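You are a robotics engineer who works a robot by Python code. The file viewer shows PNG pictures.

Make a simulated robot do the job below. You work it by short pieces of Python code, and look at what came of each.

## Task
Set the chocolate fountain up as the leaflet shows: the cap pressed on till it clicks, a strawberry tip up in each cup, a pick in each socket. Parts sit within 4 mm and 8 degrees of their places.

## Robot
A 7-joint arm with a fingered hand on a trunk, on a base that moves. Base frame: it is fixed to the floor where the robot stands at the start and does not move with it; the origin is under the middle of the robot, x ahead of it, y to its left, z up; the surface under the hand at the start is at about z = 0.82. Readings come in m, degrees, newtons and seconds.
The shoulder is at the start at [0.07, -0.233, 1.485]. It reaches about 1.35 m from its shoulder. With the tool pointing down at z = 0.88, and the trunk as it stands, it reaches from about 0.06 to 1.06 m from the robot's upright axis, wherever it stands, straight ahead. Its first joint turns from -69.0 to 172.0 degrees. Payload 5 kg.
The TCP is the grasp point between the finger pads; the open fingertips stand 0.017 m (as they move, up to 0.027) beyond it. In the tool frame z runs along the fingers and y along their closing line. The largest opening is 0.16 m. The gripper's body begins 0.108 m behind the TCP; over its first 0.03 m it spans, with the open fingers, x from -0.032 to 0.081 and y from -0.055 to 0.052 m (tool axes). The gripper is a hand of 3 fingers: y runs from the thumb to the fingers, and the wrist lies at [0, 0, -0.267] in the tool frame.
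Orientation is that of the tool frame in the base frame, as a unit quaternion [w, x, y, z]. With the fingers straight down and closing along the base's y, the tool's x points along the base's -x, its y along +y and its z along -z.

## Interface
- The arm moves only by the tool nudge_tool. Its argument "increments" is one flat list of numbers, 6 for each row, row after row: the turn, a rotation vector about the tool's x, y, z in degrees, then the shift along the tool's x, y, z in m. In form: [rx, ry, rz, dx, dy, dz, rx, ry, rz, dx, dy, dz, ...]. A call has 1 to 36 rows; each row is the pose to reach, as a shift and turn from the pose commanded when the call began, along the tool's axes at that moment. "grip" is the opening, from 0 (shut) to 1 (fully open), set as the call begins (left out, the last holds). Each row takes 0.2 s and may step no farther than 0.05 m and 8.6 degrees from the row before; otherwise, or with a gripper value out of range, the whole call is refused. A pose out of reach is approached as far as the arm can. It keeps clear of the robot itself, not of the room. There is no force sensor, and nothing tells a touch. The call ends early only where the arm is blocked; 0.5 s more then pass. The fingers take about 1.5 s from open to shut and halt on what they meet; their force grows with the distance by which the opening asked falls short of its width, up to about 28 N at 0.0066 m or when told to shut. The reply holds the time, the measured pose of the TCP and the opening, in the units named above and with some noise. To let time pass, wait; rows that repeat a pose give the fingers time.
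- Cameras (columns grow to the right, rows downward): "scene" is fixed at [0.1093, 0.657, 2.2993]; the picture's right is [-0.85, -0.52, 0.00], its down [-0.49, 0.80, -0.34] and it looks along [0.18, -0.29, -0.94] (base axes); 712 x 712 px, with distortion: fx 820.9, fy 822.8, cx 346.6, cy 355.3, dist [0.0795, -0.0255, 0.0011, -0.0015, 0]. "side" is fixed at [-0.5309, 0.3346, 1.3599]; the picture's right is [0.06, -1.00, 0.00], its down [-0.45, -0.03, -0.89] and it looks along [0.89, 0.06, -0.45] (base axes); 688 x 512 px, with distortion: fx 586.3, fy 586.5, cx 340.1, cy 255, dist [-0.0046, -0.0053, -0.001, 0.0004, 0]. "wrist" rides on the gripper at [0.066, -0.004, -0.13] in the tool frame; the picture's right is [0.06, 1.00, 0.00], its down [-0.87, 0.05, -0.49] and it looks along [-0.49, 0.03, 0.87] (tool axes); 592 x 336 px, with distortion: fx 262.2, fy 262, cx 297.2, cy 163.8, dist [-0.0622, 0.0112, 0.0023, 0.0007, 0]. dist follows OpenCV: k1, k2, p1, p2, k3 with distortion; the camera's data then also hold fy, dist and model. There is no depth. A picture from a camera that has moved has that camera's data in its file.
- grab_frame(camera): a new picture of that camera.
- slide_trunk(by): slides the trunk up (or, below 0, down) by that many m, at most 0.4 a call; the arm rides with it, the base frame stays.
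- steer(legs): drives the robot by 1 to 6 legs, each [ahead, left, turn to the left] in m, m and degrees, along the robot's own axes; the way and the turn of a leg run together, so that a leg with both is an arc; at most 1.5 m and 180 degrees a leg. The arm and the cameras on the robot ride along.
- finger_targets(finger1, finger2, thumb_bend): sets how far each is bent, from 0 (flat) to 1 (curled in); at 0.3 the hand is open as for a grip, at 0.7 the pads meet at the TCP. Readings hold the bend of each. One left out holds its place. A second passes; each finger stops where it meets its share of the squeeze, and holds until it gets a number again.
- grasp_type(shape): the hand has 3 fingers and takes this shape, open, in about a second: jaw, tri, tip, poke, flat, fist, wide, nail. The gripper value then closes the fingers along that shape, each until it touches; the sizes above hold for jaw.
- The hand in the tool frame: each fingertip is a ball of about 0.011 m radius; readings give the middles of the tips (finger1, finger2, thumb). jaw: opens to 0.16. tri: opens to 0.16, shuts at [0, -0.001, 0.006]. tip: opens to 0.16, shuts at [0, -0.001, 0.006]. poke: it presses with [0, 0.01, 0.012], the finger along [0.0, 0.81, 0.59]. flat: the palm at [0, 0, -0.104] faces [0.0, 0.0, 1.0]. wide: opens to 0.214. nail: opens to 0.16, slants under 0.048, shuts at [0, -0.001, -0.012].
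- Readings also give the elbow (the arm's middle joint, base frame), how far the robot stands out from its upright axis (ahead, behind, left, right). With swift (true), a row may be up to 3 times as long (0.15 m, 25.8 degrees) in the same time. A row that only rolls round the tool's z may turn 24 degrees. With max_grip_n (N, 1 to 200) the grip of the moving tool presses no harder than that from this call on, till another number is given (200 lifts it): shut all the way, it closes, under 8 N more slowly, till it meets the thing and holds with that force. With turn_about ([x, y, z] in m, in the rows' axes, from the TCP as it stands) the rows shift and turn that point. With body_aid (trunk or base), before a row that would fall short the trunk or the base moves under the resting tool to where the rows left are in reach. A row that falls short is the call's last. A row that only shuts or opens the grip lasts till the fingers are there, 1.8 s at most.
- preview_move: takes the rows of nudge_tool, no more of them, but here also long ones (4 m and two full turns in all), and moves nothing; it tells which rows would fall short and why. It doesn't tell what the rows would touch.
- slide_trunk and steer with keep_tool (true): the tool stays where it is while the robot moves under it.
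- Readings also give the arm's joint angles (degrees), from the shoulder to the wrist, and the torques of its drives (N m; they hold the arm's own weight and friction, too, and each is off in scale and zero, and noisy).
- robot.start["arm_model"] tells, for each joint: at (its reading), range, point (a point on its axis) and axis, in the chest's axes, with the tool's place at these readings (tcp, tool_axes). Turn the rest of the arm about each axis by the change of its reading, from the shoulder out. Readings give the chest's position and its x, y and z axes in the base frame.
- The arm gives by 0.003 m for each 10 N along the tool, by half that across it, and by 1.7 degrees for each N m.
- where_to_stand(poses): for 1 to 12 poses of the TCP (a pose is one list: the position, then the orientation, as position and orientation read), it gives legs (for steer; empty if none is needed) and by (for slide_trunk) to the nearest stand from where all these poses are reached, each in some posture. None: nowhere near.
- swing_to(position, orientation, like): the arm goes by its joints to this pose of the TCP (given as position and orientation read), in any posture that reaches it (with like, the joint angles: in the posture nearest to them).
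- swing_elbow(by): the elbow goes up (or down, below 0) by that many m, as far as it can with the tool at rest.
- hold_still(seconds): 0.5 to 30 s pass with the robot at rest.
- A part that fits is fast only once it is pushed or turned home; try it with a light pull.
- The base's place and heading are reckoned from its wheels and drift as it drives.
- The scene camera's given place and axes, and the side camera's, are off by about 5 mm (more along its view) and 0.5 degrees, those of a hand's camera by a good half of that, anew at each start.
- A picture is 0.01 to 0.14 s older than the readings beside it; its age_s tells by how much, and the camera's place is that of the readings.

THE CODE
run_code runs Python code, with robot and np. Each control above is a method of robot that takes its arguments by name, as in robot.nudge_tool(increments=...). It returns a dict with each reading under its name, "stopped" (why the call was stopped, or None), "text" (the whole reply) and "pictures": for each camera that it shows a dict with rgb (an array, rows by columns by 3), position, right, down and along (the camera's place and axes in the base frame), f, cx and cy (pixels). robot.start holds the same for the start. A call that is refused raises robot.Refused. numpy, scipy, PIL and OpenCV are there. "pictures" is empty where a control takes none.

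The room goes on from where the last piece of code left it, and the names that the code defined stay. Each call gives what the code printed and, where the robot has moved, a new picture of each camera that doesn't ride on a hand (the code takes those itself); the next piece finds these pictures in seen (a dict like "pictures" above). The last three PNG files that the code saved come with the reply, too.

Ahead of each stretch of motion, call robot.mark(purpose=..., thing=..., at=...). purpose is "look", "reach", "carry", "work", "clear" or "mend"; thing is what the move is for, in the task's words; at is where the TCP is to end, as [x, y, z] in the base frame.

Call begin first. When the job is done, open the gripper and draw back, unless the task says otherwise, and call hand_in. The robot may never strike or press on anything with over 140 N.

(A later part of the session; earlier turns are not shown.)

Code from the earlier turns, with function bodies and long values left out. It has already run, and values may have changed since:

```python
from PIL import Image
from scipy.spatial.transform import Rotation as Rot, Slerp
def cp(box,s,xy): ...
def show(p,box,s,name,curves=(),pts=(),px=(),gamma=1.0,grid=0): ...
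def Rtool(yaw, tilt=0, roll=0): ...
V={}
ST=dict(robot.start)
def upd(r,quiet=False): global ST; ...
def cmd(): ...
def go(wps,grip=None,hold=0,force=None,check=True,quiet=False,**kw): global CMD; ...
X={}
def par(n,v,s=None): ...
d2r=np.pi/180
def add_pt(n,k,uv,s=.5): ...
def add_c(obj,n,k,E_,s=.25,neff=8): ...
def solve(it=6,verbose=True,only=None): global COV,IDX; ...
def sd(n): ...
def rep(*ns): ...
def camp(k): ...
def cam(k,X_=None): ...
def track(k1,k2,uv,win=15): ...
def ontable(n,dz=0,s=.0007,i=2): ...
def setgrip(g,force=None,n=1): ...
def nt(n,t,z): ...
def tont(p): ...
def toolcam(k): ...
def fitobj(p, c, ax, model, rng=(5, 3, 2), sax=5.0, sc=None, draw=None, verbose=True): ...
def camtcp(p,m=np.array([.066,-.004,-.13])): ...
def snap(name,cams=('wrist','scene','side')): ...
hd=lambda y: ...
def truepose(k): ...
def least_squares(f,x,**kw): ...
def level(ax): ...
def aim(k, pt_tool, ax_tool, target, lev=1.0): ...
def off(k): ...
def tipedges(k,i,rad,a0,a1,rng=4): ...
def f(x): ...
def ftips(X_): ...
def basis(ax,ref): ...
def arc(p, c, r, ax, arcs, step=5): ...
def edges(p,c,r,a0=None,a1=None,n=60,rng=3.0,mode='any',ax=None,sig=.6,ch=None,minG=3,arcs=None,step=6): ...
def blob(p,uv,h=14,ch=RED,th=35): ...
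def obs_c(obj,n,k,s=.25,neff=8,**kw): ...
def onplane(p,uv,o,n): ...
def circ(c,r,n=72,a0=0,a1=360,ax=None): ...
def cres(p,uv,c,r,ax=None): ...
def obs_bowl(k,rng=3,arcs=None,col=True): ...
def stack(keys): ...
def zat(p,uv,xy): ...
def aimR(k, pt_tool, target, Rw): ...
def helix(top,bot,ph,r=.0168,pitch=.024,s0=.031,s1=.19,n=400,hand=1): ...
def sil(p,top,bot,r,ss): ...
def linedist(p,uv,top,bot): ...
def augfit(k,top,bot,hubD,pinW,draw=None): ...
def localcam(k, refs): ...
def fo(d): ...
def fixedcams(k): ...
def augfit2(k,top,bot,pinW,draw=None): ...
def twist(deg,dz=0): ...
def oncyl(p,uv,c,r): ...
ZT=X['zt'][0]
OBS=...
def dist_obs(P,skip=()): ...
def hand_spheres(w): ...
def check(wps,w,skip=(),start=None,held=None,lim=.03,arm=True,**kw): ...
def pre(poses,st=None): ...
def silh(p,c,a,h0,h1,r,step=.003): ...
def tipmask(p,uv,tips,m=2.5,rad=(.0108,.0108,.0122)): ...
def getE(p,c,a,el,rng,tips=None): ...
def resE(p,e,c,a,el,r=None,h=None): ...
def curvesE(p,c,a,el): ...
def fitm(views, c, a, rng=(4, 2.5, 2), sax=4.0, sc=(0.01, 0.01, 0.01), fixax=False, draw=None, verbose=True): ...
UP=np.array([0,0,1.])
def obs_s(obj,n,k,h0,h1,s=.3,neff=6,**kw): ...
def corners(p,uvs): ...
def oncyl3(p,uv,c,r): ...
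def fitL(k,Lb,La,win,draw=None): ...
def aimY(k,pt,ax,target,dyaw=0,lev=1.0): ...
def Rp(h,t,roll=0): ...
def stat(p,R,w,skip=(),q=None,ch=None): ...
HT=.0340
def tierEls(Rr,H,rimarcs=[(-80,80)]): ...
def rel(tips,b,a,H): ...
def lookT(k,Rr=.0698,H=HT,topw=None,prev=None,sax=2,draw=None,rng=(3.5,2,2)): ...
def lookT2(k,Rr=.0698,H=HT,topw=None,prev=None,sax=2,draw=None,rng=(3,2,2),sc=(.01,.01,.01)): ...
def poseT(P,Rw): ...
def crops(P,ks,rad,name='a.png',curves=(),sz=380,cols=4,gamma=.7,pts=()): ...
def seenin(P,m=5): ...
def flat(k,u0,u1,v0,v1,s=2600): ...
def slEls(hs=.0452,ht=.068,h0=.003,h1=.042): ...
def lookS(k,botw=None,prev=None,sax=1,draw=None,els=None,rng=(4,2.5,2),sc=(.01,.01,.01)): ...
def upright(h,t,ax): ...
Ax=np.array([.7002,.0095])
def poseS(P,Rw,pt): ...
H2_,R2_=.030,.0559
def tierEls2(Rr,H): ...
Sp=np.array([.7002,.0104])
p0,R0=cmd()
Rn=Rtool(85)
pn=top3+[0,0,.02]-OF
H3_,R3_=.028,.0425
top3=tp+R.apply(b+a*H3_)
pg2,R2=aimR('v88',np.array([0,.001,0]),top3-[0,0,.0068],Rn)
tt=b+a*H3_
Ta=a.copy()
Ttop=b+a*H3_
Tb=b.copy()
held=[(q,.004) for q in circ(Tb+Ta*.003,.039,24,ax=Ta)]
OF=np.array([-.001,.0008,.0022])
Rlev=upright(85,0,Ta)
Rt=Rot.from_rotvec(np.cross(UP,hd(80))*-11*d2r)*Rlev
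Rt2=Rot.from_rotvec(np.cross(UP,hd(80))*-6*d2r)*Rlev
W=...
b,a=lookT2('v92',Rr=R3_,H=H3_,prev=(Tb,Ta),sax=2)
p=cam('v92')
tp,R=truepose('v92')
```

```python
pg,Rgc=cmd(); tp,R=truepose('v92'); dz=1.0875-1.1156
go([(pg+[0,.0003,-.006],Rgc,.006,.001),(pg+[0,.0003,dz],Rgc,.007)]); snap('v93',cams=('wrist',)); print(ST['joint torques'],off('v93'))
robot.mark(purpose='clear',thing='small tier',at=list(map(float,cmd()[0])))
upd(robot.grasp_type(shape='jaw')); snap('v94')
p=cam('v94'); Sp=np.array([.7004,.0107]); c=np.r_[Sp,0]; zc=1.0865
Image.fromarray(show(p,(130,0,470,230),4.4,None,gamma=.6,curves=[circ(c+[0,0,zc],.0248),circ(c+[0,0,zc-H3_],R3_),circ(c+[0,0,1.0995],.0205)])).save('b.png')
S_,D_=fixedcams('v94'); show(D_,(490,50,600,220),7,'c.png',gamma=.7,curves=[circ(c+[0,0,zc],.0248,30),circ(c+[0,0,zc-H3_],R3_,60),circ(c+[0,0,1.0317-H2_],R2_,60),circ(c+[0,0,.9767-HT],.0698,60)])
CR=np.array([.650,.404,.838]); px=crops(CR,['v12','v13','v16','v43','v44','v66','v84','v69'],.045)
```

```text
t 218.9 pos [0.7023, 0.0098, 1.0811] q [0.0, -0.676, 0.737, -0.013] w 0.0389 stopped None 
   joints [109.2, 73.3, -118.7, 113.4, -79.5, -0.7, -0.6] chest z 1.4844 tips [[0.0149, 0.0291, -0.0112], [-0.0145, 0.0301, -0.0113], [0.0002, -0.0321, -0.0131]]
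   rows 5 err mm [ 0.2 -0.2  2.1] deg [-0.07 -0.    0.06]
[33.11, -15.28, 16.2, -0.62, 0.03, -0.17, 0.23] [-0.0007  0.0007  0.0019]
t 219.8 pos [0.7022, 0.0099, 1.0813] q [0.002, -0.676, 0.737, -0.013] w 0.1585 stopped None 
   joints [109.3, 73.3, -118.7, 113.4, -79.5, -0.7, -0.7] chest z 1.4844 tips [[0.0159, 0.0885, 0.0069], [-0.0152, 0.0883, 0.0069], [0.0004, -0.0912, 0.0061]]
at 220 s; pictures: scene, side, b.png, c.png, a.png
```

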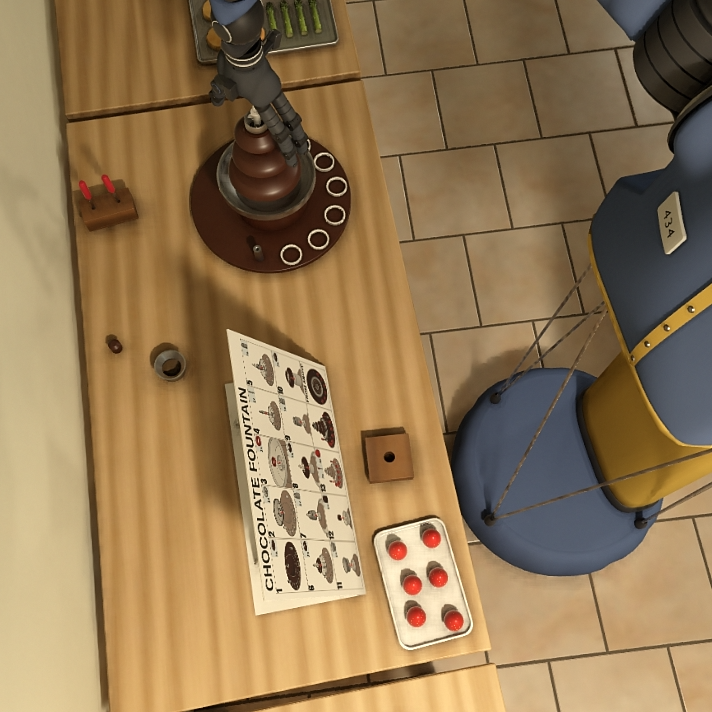

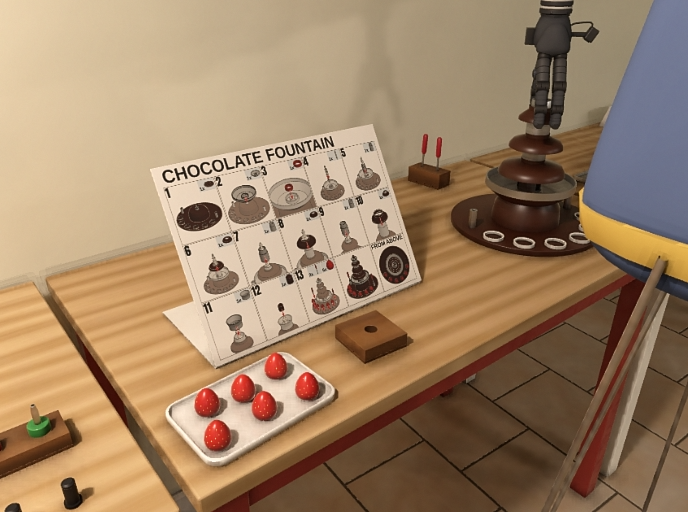

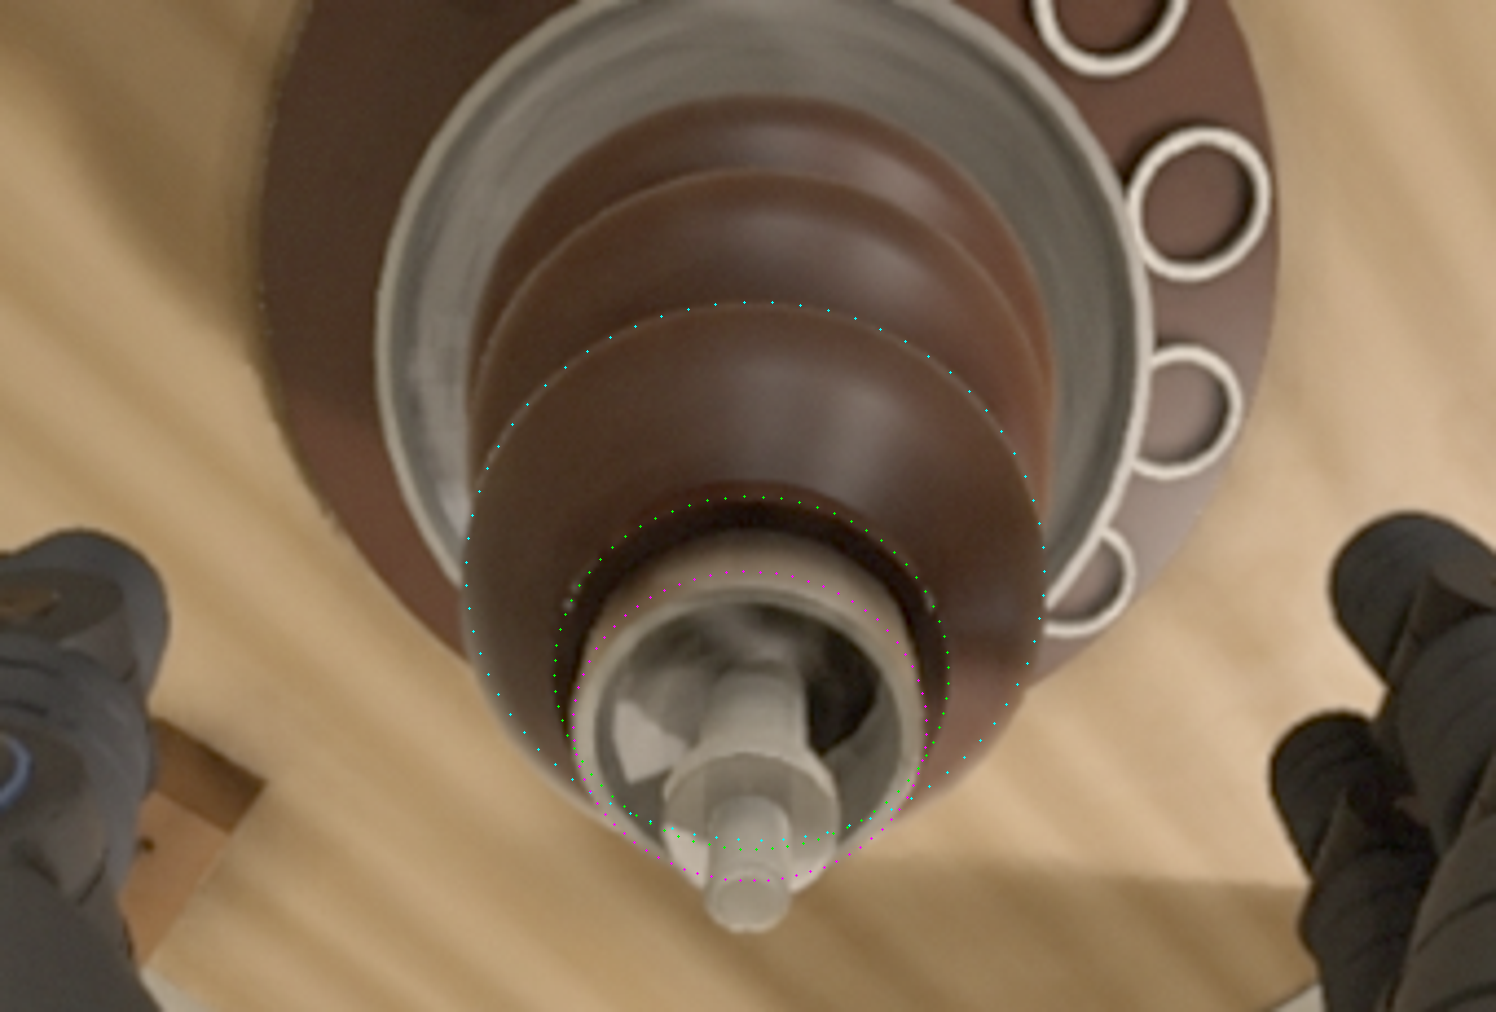

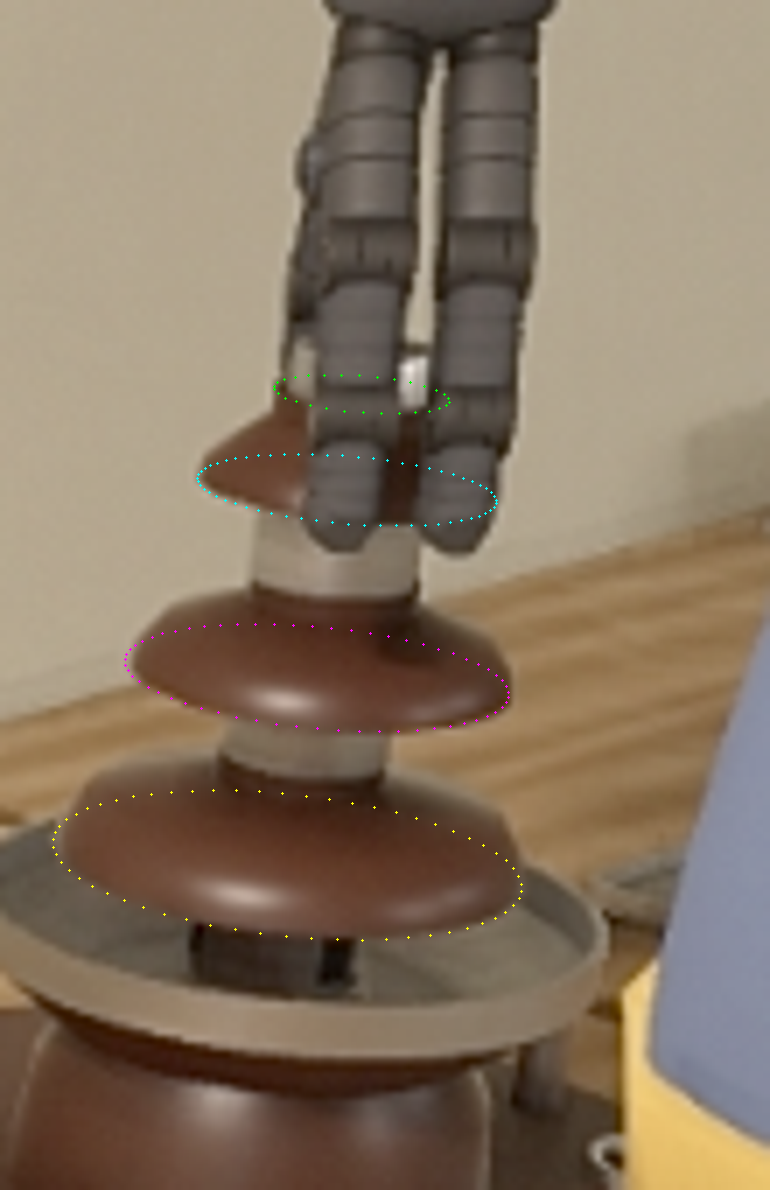

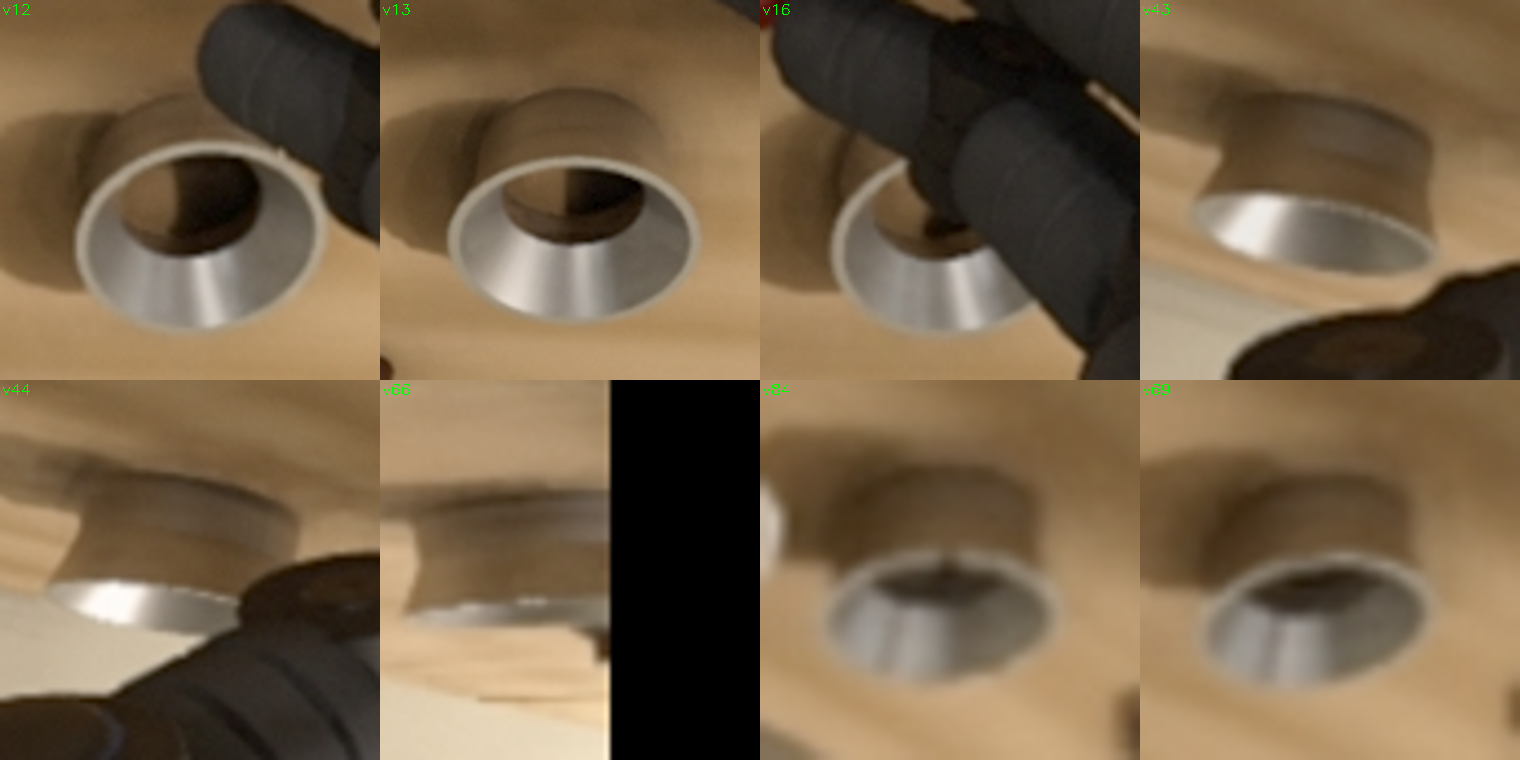

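```python
par('cBot',[.8212,.0245],[.001,.0005]); par('cIn',[.836,.018],[.005,.003])
for it in range(2):
    for k in ('v12','v13','v15','v43','v69','v84','v88'): obs_c('oCrown','cTop',k,rng=2.5,mode='ridge',minG=12,step=8,s=.3)
    for k in ('v13','v43','v44'): obs_c('oCrown','cBot',k,rng=2.,mode='valley',minG=2,arcs=[(-50,50)],step=8,s=.5)
    for k in ('v12','v13'): obs_c('oCrown','cIn',k,rng=3,mode='out',minG=8,arcs=[(110,250)],step=8,s=.3)
    solve(verbose=it)
print(X['oCrown'],sd('oCrown'),X['cTop'],X['cBot'],X['cIn'],tont(np.r_[X['oCrown'],0]))
c=np.r_[X['oCrown'],0]
px=crops(CR,['v12','v13','v43','v44','v66','v84'],.045,cols=3,sz=500,curves=[circ(c+[0,0,X[n][0]],X[n][1],36) for n in ('cTop','cBot','cIn')]+[circ(c+[0,0,.8345],.0245,36)])
CP=np.array([.775,.428,.832]); print(seenin(CP))
px=crops(CP,['v2','v13','v15','v11','v39','v43','v44','v45','v49','v69','v74','v94S'],.03,name='b.png')
```

```text
cost 740.4 it 5
wrist [-0.6  2.3 -4.7] [-0.07 -0.16 -0.08] +- [0.2 0.2 0.2] [0.04 0.04 0.03]
scene [ 0.9  2.6 -3.4] [-0.2  -0.17 -0.15] +- [2.6 2.2 1.1] [0.08 0.09 0.16]
side [-2.9  3.7 -3.5] [-0.38  0.11 -0.57] +- [3.1 1.3 1.8] [0.06 0.15 0.11]
bad [(('oCrowncTop', 'v43'), 2.0), (('oCrowncTop', 'v84'), 1.9)]
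[0.6538 0.4099] [0.0004 0.0004] [0.8487 0.0284] [0.8214 0.0241] [0.8334 0.0179] [ 0.7608 -0.1297  0.    ]
['v1', 'v2', 'v6', 'v7', 'v8', 'v9', 'v10', 'v11', 'v12', 'v13', 'v14', 'v15', 'v16', 'v17', 'v18', 'v19', 'v20', 'v21', 'v22', 'v23', 'v27', 'v28', 'v29', 'v30', 'v31', 'v32', 'v33', 'v34', 'v37', 'v38', 'v39', 'v40_12', 'v40_23', 'v40_33', 'v40_42', 'v40_51', 'v40_60', 'v40_69', 'v41', 'v42', 'v43', 'v44', 'v45', 'v46', 'v47', 'v48', 'v49', 'v50', 'v51', 'v52', 'v53', 'v54', 'v55', 'v56', 'v57', 'v57b', 'v62', 'v63', 'v64', 'v65', 'v66', 'v67', 'v68', 'v69', 'v70', 'v71', 'v72', 'v73', 'v74', 'v75', 'v76', 'v77', 'v78', 'v79', 'v80', 'v84', 'v85', 'v86', 'v87', 'v92', 'v93', 'v94']
at 220 s; pictures: a.png, b.png
```

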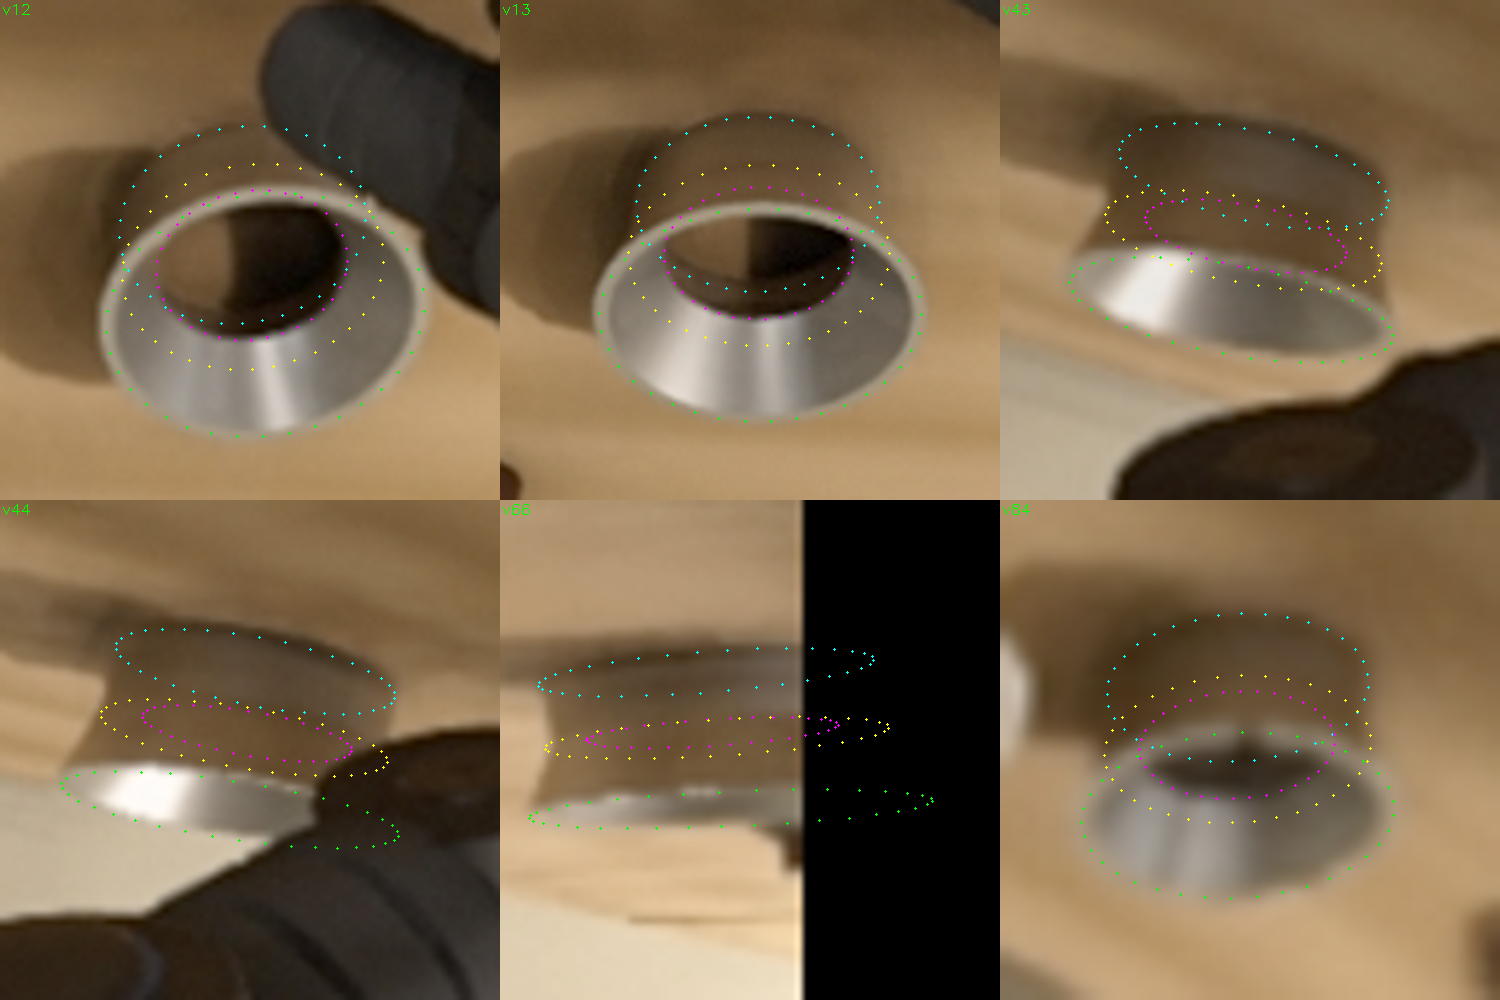

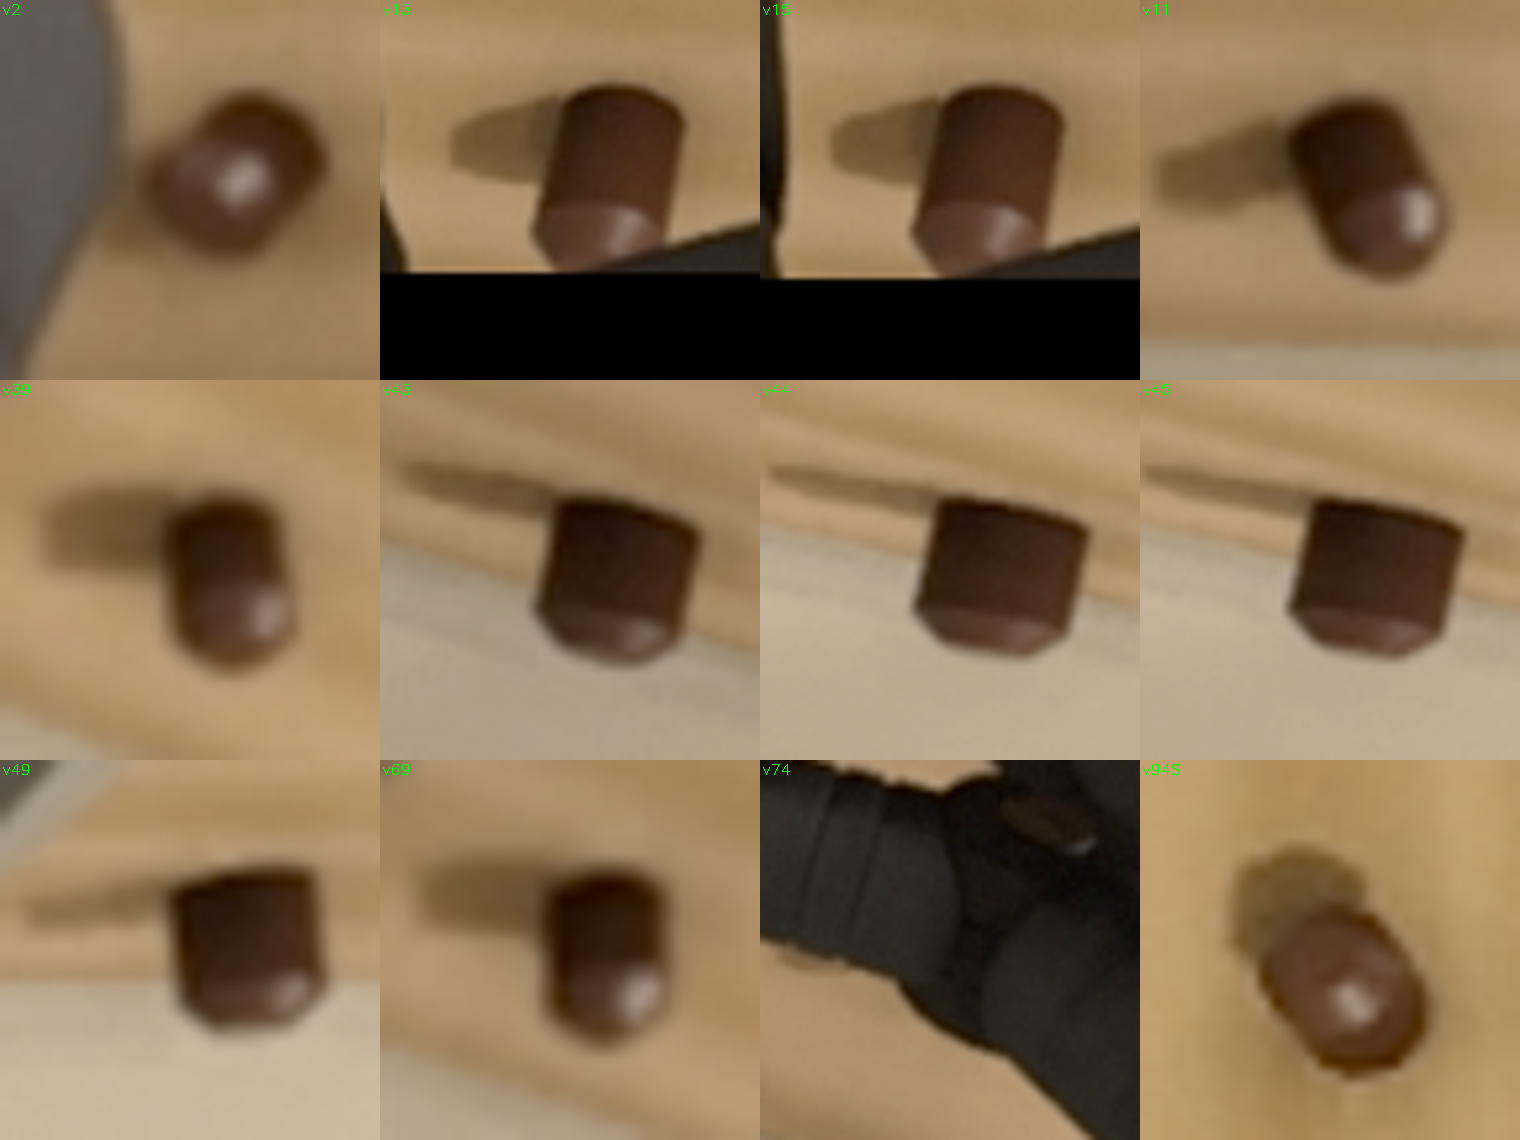

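```python
OBS['stack']+=[(Sp,.0425,1.0585,1.064),(Sp,.034,1.0585,1.072),(Sp,.0248,1.058,1.0865)]
OBS['crown']=[(X['oCrown'],.0245,ZT,.836),(X['oCrown'],.0295,.84,.849)]
p0,R0=cmd(); Rn=Rtool(80); Cb=np.r_[X['oCrown'],.8212]; OF=np.array([-.0013,.0003,.001]); pn=Cb+[0,0,.05]-OF
W=[(p0+[0,.005,.075],Rtool(84,12),None,.04),(np.array([.70,.2,1.13]),Rtool(82,8),None,.1),(pn+[.005,-.01,.07],Rn,None,.05),(pn,Rn,.025)]
for w_ in (.15,.072): ps=check(W,w_,lim=.05)
robot.mark(purpose='reach',thing='crown',at=[.654,.410,.84])
go(W,grip=.45,force=12); snap('v95')
def crEls(): return [('c',.0273,.0284,dict(mode='ridge',minG=10,step=5)),('c',.012,.0179,dict(mode='out',minG=6,arcs=[(100,260)],rng=2)),('c',0,.0243,dict(arcs=[(-50,50)],minG=2,rng=2))]
b,a=lookS('v95',botw=Cb,sax=.3,els=crEls(),draw='a.png')
Image.fromarray(V['v95']['rgb']).resize((1480,840),Image.BICUBIC).save('c.png')
```

```text
18 rows; near: [('auger', 43, 'finger', 0), ('crown', 48, 'tip', 17), ('cap', 29, 'tip', 17), ('stack', 35, 'tip', 0), ('table', 30, 'tip', 17)] joint margin 5 j5 row 0 [  84.   29. -113.   75.  -64.    1.   13.]
18 rows; near: [('auger', 19, 'tip', 1), ('crown', 12, 'tip', 17), ('stack', 5, 'tip', 0), ('table', 30, 'tip', 17)] joint margin 5 j5 row 0 [  84.   29. -113.   75.  -64.    1.   13.]
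t 223.8 pos [0.6532, 0.4096, 0.8712] q [0.0, -0.644, 0.765, 0.0] w 0.0722 stopped None 
   joints [87.1, 29.2, -118.0, 77.6, -60.7, 3.1, 15.3] chest z 1.4839 tips [[0.0147, 0.046, 0.006], [-0.0152, 0.0459, 0.006], [-0.0001, -0.0471, 0.005]]
   rows 18 err mm [-1.9  0.   1. ] deg [0.   0.   0.18]
bottom [-0.0013 -0.0006  0.0513] axis [ 0.0075  0.0011 -1.    ] n [[71, 27, 16]] mad 0.20 sd [0.25 0.11 0.36 0.4  0.27]
   ('h', array([45.4, 45.2, 46.2]), 'r', array([49.1, 48.5, 46.6])) off [-2.1  0.2  0.7] 
   bottom world [0.6538 0.411  0.8197] axis [-0.0029 -0.0076  1.    ]
at 224 s; pictures: scene, side, a.png, c.png
```

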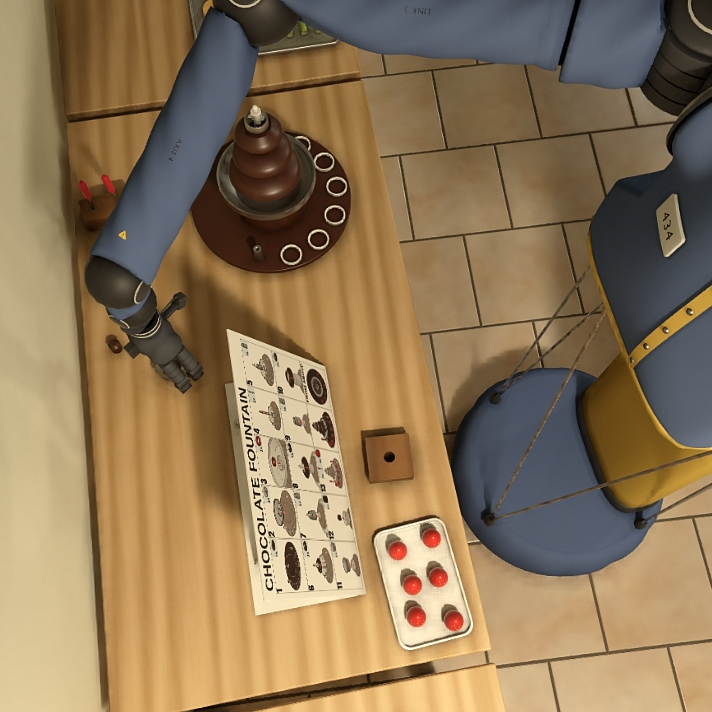

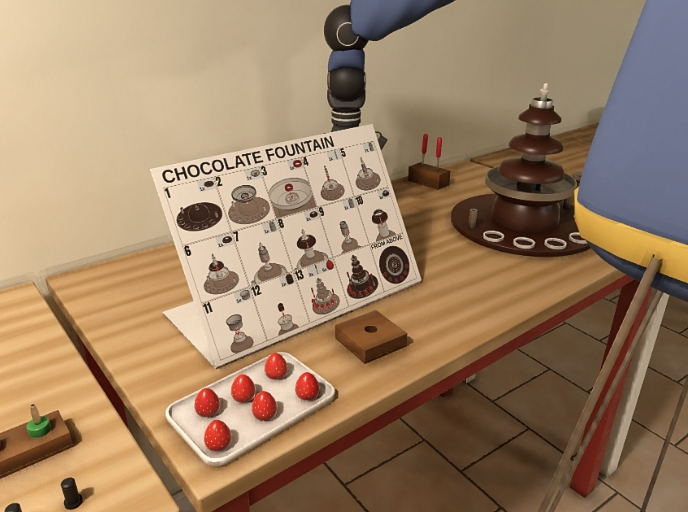

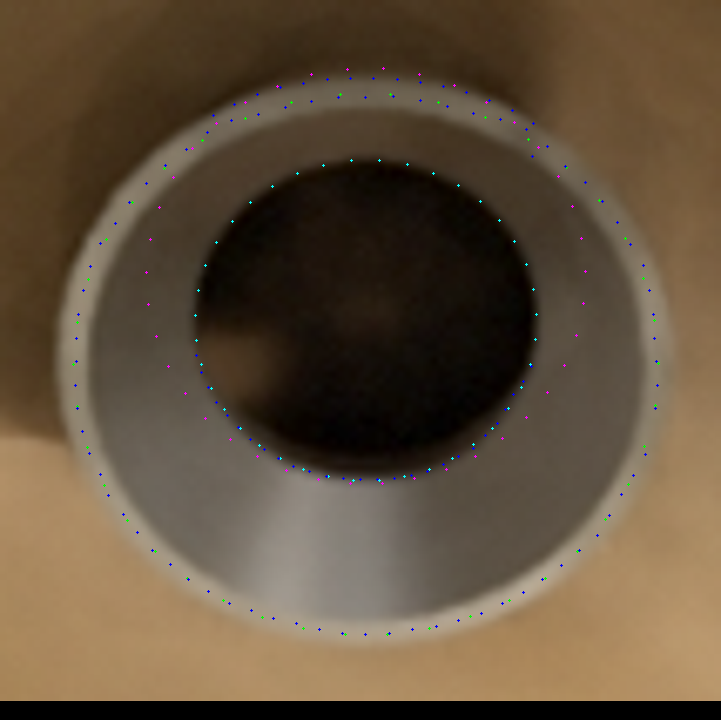

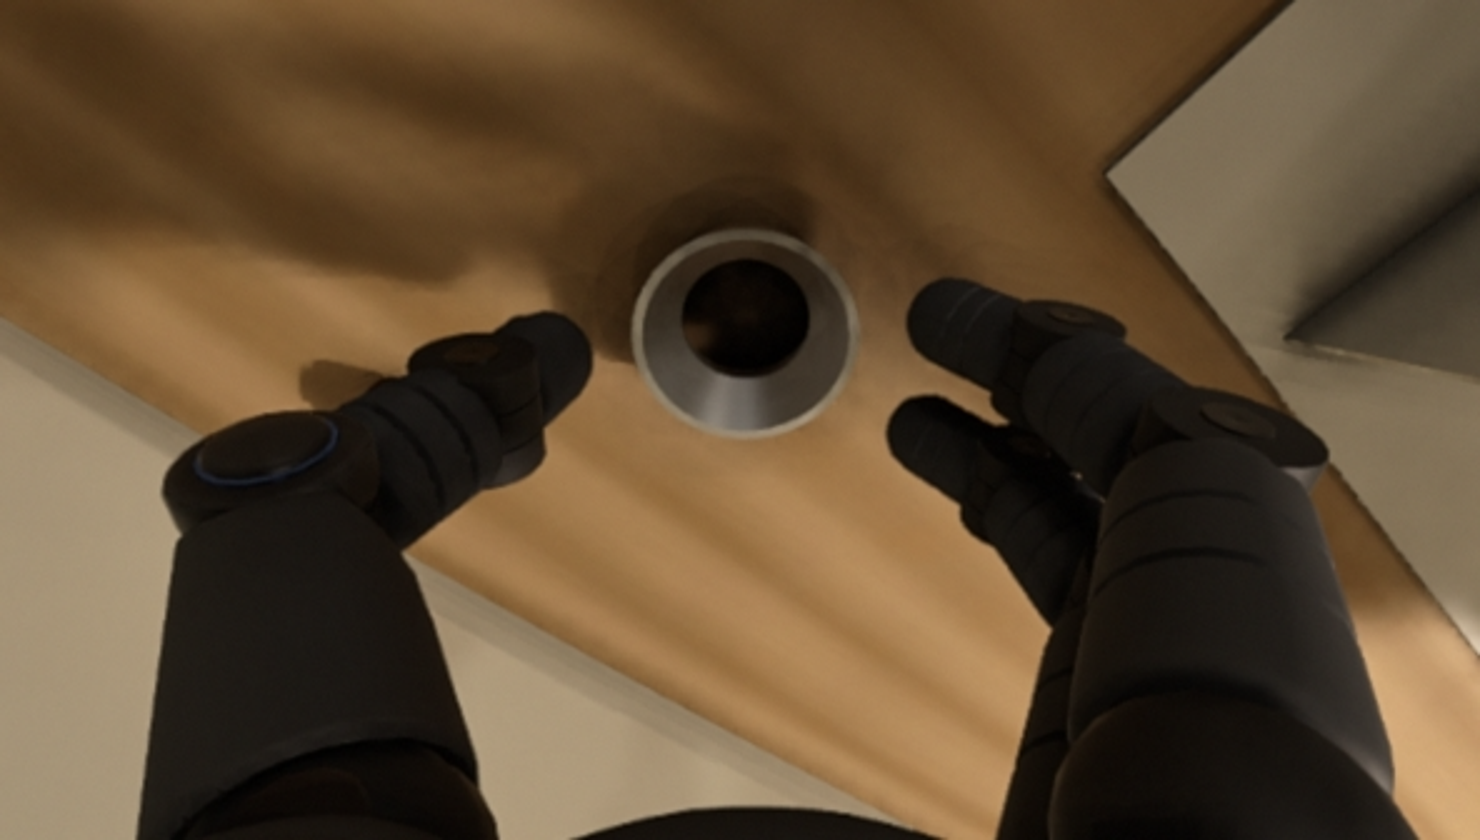

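```python
def crEls(): return [('c',.0273,.0281,dict(mode='ridge',minG=10,step=5)),('c',.012,.0177,dict(mode='out',minG=6,arcs=[(0,359)],rng=2))]
Cb=np.array([.6537,.4103,.8212])
pg2,R2=aimR('v95',np.array([0,.0015,0]),Cb+[0,0,.020],Rn)
go([(pg2,R2,.015)],force=8); snap('v96',cams=('wrist',)); b,a=lookS('v96',botw=Cb,sax=.3,els=crEls())
if abs(b[0])<.003 and abs(b[1]-.0015)<.003:
    setgrip(0.,force=8); snap('v97'); b,a=lookS('v97',prev=(b,a),sax=2,els=crEls(),draw='a.png')
```

```text
t 224.9 pos [0.6555, 0.4089, 0.8416] q [0.0, -0.644, 0.765, 0.0] w 0.0722 stopped None 
   joints [84.9, 28.3, -118.2, 75.0, -59.2, 2.8, 14.0] chest z 1.4839 tips [[0.0147, 0.046, 0.006], [-0.0152, 0.0459, 0.006], [-0.0001, -0.0471, 0.005]]
   rows 3 err mm [-1.8 -0.9  1.1] deg [ 0.02 -0.03  0.35]
bottom [0.0009 0.0018 0.02  ] axis [ 0.0015 -0.0005 -1.    ] n [[67, 60]] mad 0.28 sd [0.18 0.09 0.26 0.31 0.25]
   ('h', array([14. , 14. , 15.1]), 'r', array([46.3, 47. , 48.9])) off [-1.3  1.   2. ] 
   bottom world [0.6542 0.4102 0.8225] axis [-0.0006 -0.0025  1.    ]
t 226.7 pos [0.6557, 0.4089, 0.8414] q [0.001, -0.644, 0.765, 0.0] w 0.0433 stopped None 
   joints [84.9, 28.3, -118.2, 75.0, -59.2, 2.8, 14.0] chest z 1.4839 tips [[0.0152, 0.0328, 0.0059], [-0.0151, 0.032, 0.0058], [0.0, -0.0327, 0.0053]]
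bottom [0.0007 0.0018 0.0195] axis [ 0.0198  0.0172 -0.9997] n [[39, 60]] mad 0.23 sd [0.26 0.15 0.36 0.45 0.59]
   ('h', array([14.5, 13.9, 13.6]), 'r', array([33.9, 33.9, 34.8])) off [-1.1  0.9  1.9] 
   bottom world [0.6543 0.4105 0.8228] axis [-0.0222 -0.0184  0.9996]
at 227 s; pictures: scene, side, a.png
```

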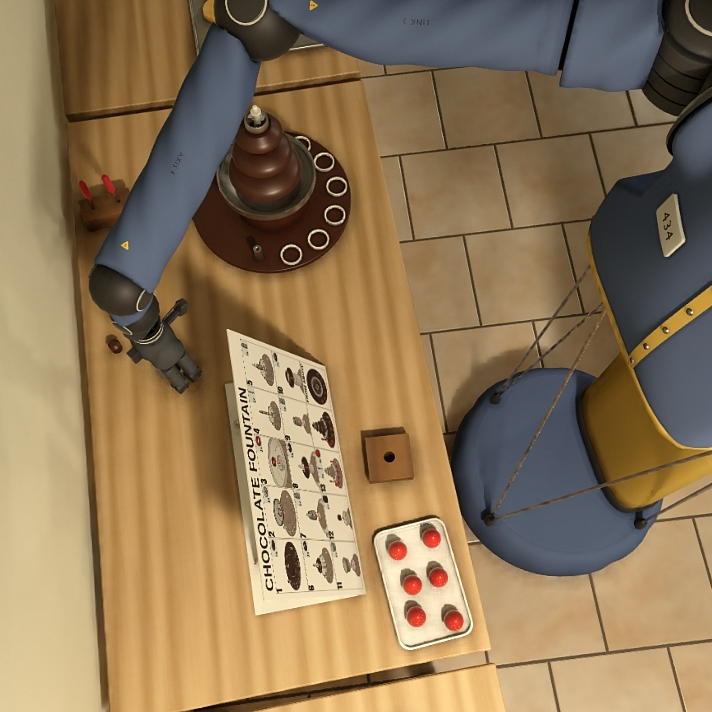

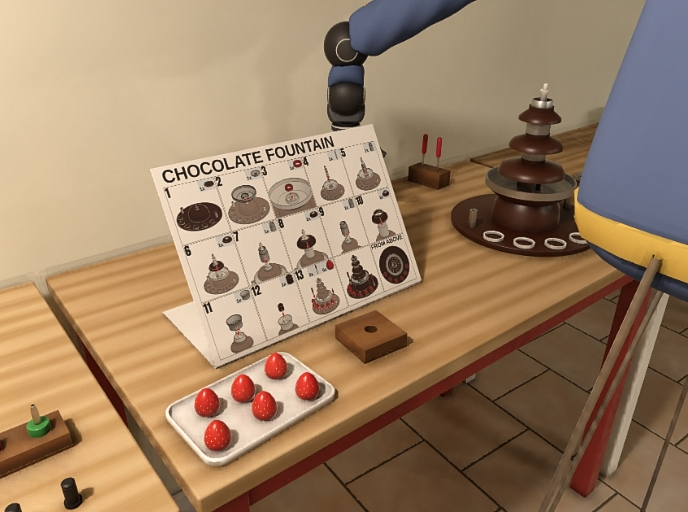

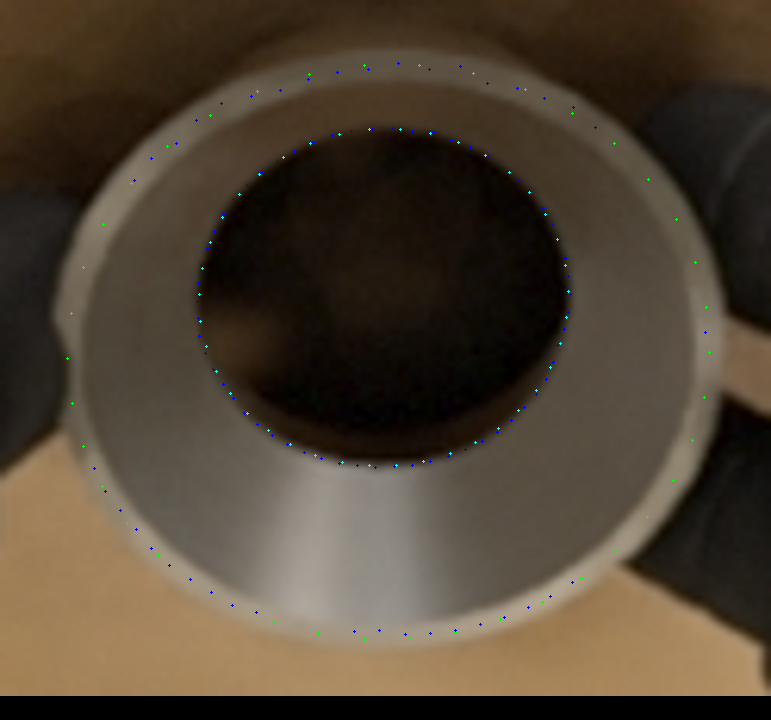

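```python
OBS.pop('crown',None); Cb_t=np.array([.0008,.0018,.0202]); Ca=np.array([.01,.008,-1.]); Ca/=np.linalg.norm(Ca)
held=[(q,.003) for q in circ(Cb_t+Ca*.003,.022,12,ax=Ca)]; p0,R0=cmd()
OF=np.array([-.001,.0006,.002]); Rlev=upright(80,0,Ca); Rt=Rot.from_rotvec(np.cross(UP,hd(80))*-11*d2r)*Rlev; Rt2=Rot.from_rotvec(np.cross(UP,hd(80))*-6*d2r)*Rlev
Sp=np.array([.7004,.0106])
W=[(p0+[0,0,.05],R0,.02,.04),poseS((.70,.2,1.13),Rt,Cb_t)+(None,.1),poseS((Ax[0],Ax[1]+.001,1.153),Rt,Cb_t)+(None,.012),poseS((Sp[0],Sp[1],1.122),Rt2,Cb_t)+(.015,.002),poseS((Sp[0],Sp[1],1.105),Rlev,Cb_t)+(.010,)]
ps=check(W,.044,held=held,v=.036,acc=.25,lim=.03); pre(ps)
robot.mark(purpose='carry',thing='crown',at=[.70,.009,1.107])
go(W,v=.036,acc=.25); snap('v98'); b,a=lookS('v98',prev=(Cb_t,Ca),sax=2,els=crEls())
p=cam('v98'); tp,R=truepose('v98')
show(p,(230,70,370,210),7,'b.png',gamma=.6,curves=[circ(np.r_[Sp,1.0995],.0195),circ(np.r_[Sp,1.0995],.0172),circ(tp+R.apply(b+a*.012),.0177,ax=R.apply(a)),circ(tp+R.apply(b),.0212,ax=R.apply(a))])
```

```text
24 rows; near: [('auger', 2, 'held', 23), ('stack', 4, 'held', 23), ('table', 3, 'held', 0)] joint margin 1 j5 row 23 [ 111.   74. -116.  112.  -83.    4.    3.]
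every row is in reach
t 231.9 pos [0.7032, 0.0105, 1.1246] q [-0.005, -0.642, 0.766, -0.001] w 0.0415 stopped None 
   joints [114.6, 73.5, -119.2, 113.2, -82.9, 4.0, 3.7] chest z 1.4825 tips [[0.0155, 0.0317, 0.0058], [-0.015, 0.0299, 0.006], [0.0004, -0.0325, 0.0048]]
   rows 24 err mm [-0.3 -0.1  1.4] deg [ 0.03 -0.19 -0.07]
bottom [0.0088 0.0024 0.0093] axis [-0.2602 -0.0205 -0.9653] n [[17, 27]] mad 0.42 sd [0.55 0.23 0.83 0.65 0.77]
   ('h', array([1. , 8.8, 7.2]), 'r', array([30.3, 35.4, 35.4])) off [-1.   0.2  1.6] 
   bottom world [0.6986 0.0026 1.1156] axis [0.0723 0.2608 0.9627]
at 232 s; pictures: scene, side, b.png
```

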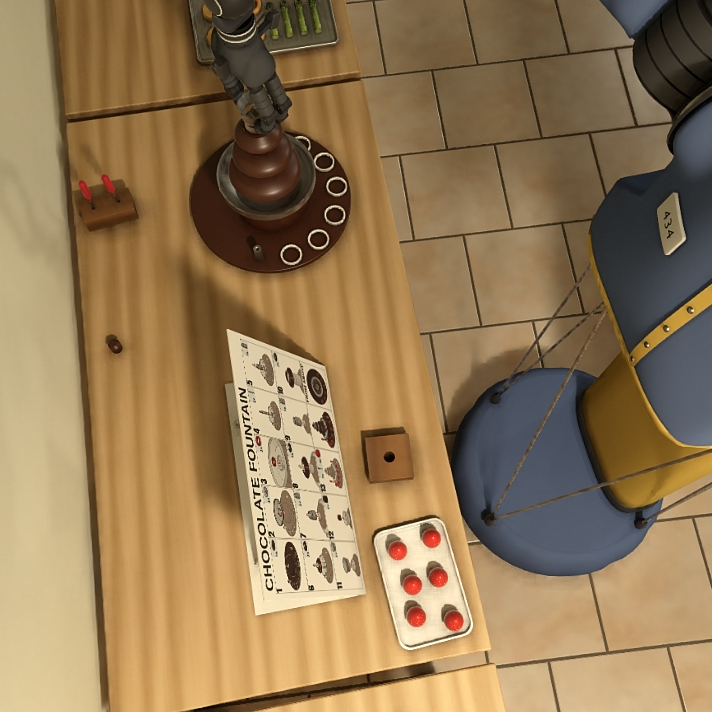

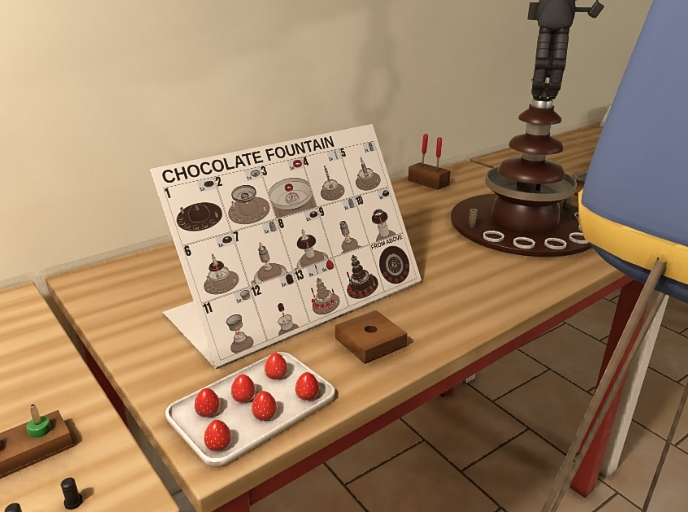

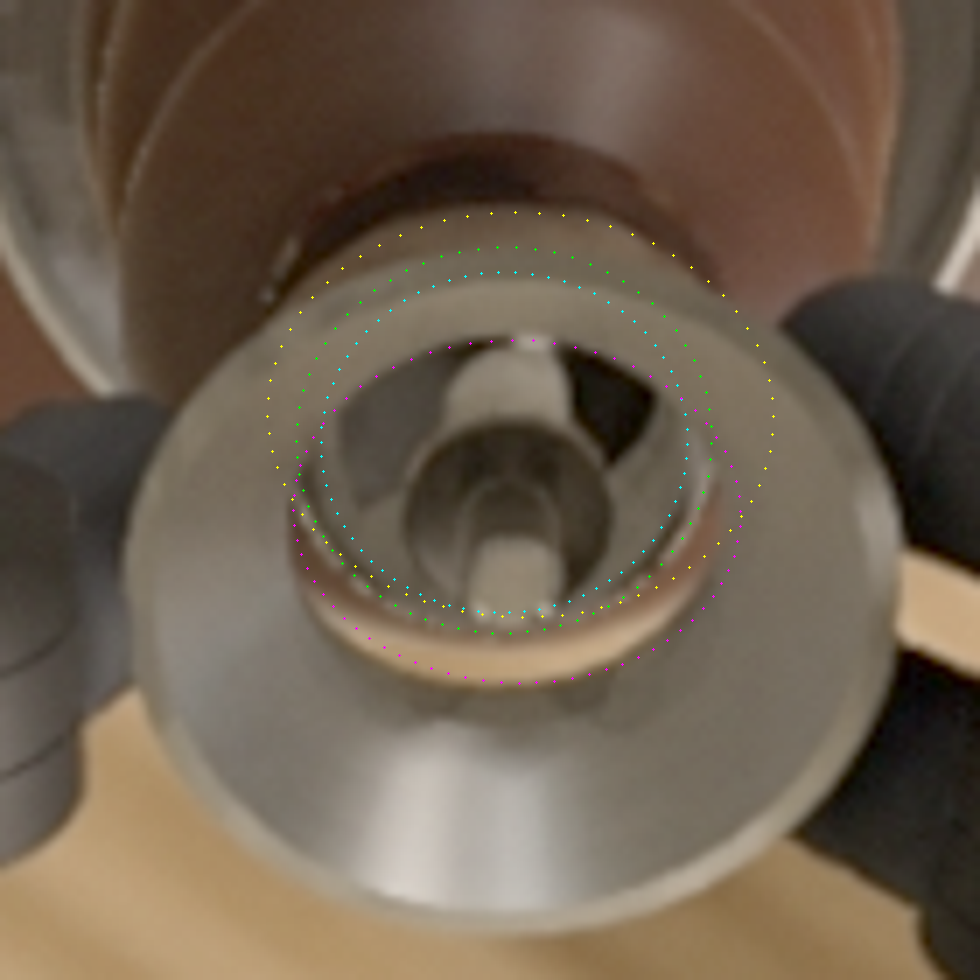

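```python
def fitpts(k,sets,b0,a0):
    p=toolcam(k); a0=a0/np.linalg.norm(a0); _,u,w=basis(a0,[1,.0123,.0071]); AXf=lambda x:(a0+x[3]*u+x[4]*w)/np.linalg.norm(a0+x[3]*u+x[4]*w)
    s=least_squares(lambda x:np.concatenate([cres(p,uv,x[:3]+h_*AXf(x),r_,AXf(x)) for h_,r_,uv in sets]),np.r_[b0,0,0],x_scale=[.001]*3+[.02]*2,loss='soft_l1'); print('rms',np.sqrt((s.fun**2).mean())); return s.x[:3],AXf(s.x)
u1=np.array([cp((230,70),7,q) for q in [(125,570),(160,420),(250,335),(400,262),(520,245),(640,268),(770,330),(860,430),(902,540),(890,670),(830,785),(700,890),(530,935),(360,900),(210,800),(140,680)]])
u2=np.array([cp((230,70),7,q) for q in [(290,520),(330,415),(420,355),(520,335),(620,360),(700,430),(722,510),(700,600),(620,665),(510,688),(400,665),(320,605)]])
def crEls(): return [('c',.0273,.0297,dict(mode='any',minG=3,step=5,rng=1.5)),('c',.012,.0177,dict(mode='any',minG=3,arcs=[(0,359)],rng=1.5))]
b,a=fitpts('v98',[(.0273,.0297,u1),(.012,.0177,u2)],Cb_t,Ca); print(b,a)
b,a=lookS('v98',prev=(b,a),sax=3,els=crEls(),draw='a.png',rng=(2,1.5))
b7,a7=lookS('v97',prev=(Cb_t,Ca),sax=3,els=crEls(),rng=(2,1.5)); b7,a7=lookS('v96',prev=(Cb_t,Ca),sax=3,els=crEls(),rng=(2,1.5))
S_,D_=fixedcams('v98'); show(D_,(515,60,580,130),14,'c.png',gamma=.7)
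```

```text
rms 0.9013868439878873
[0.0031 0.002  0.0158] [-0.0479 -0.0071 -0.9988]
bottom [0.0019 0.0015 0.0158] axis [-0.012   0.0221 -0.9997] n [[38, 36]] mad 0.17 sd [0.29 0.18 0.33 0.45 0.56]
   ('h', array([10.5, 10.6, 10.2]), 'r', array([33. , 32.8, 34.2])) off [-1.   0.2  1.6] 
   bottom world [0.7006 0.0092 1.109 ] axis [-0.0127  0.0242  0.9996]
bottom [0.0006 0.0019 0.0202] axis [ 0.0088  0.0109 -0.9999] n [[44, 60]] mad 0.22 sd [0.27 0.16 0.35 0.37 0.44]
   ('h', array([14.8, 14.6, 14.5]), 'r', array([33.9, 33.8, 34.8])) off [-1.1  0.9  1.9] 
   bottom world [0.6542 0.4106 0.8221] axis [-0.0141 -0.0087  0.9999]
bottom [0.0005 0.0019 0.0212] axis [ 0.0012 -0.0021 -1.    ] n [[69, 60]] mad 0.19 sd [0.21 0.14 0.24 0.33 0.35]
   ('h', array([15.1, 15.1, 16.3]), 'r', array([46.4, 46.8, 49. ])) off [-1.3  1.   2. ] 
   bottom world [0.6541 0.4106 0.8214] axis [ 0.001  -0.0024  1.    ]
at 232 s; pictures: a.png, c.png
```

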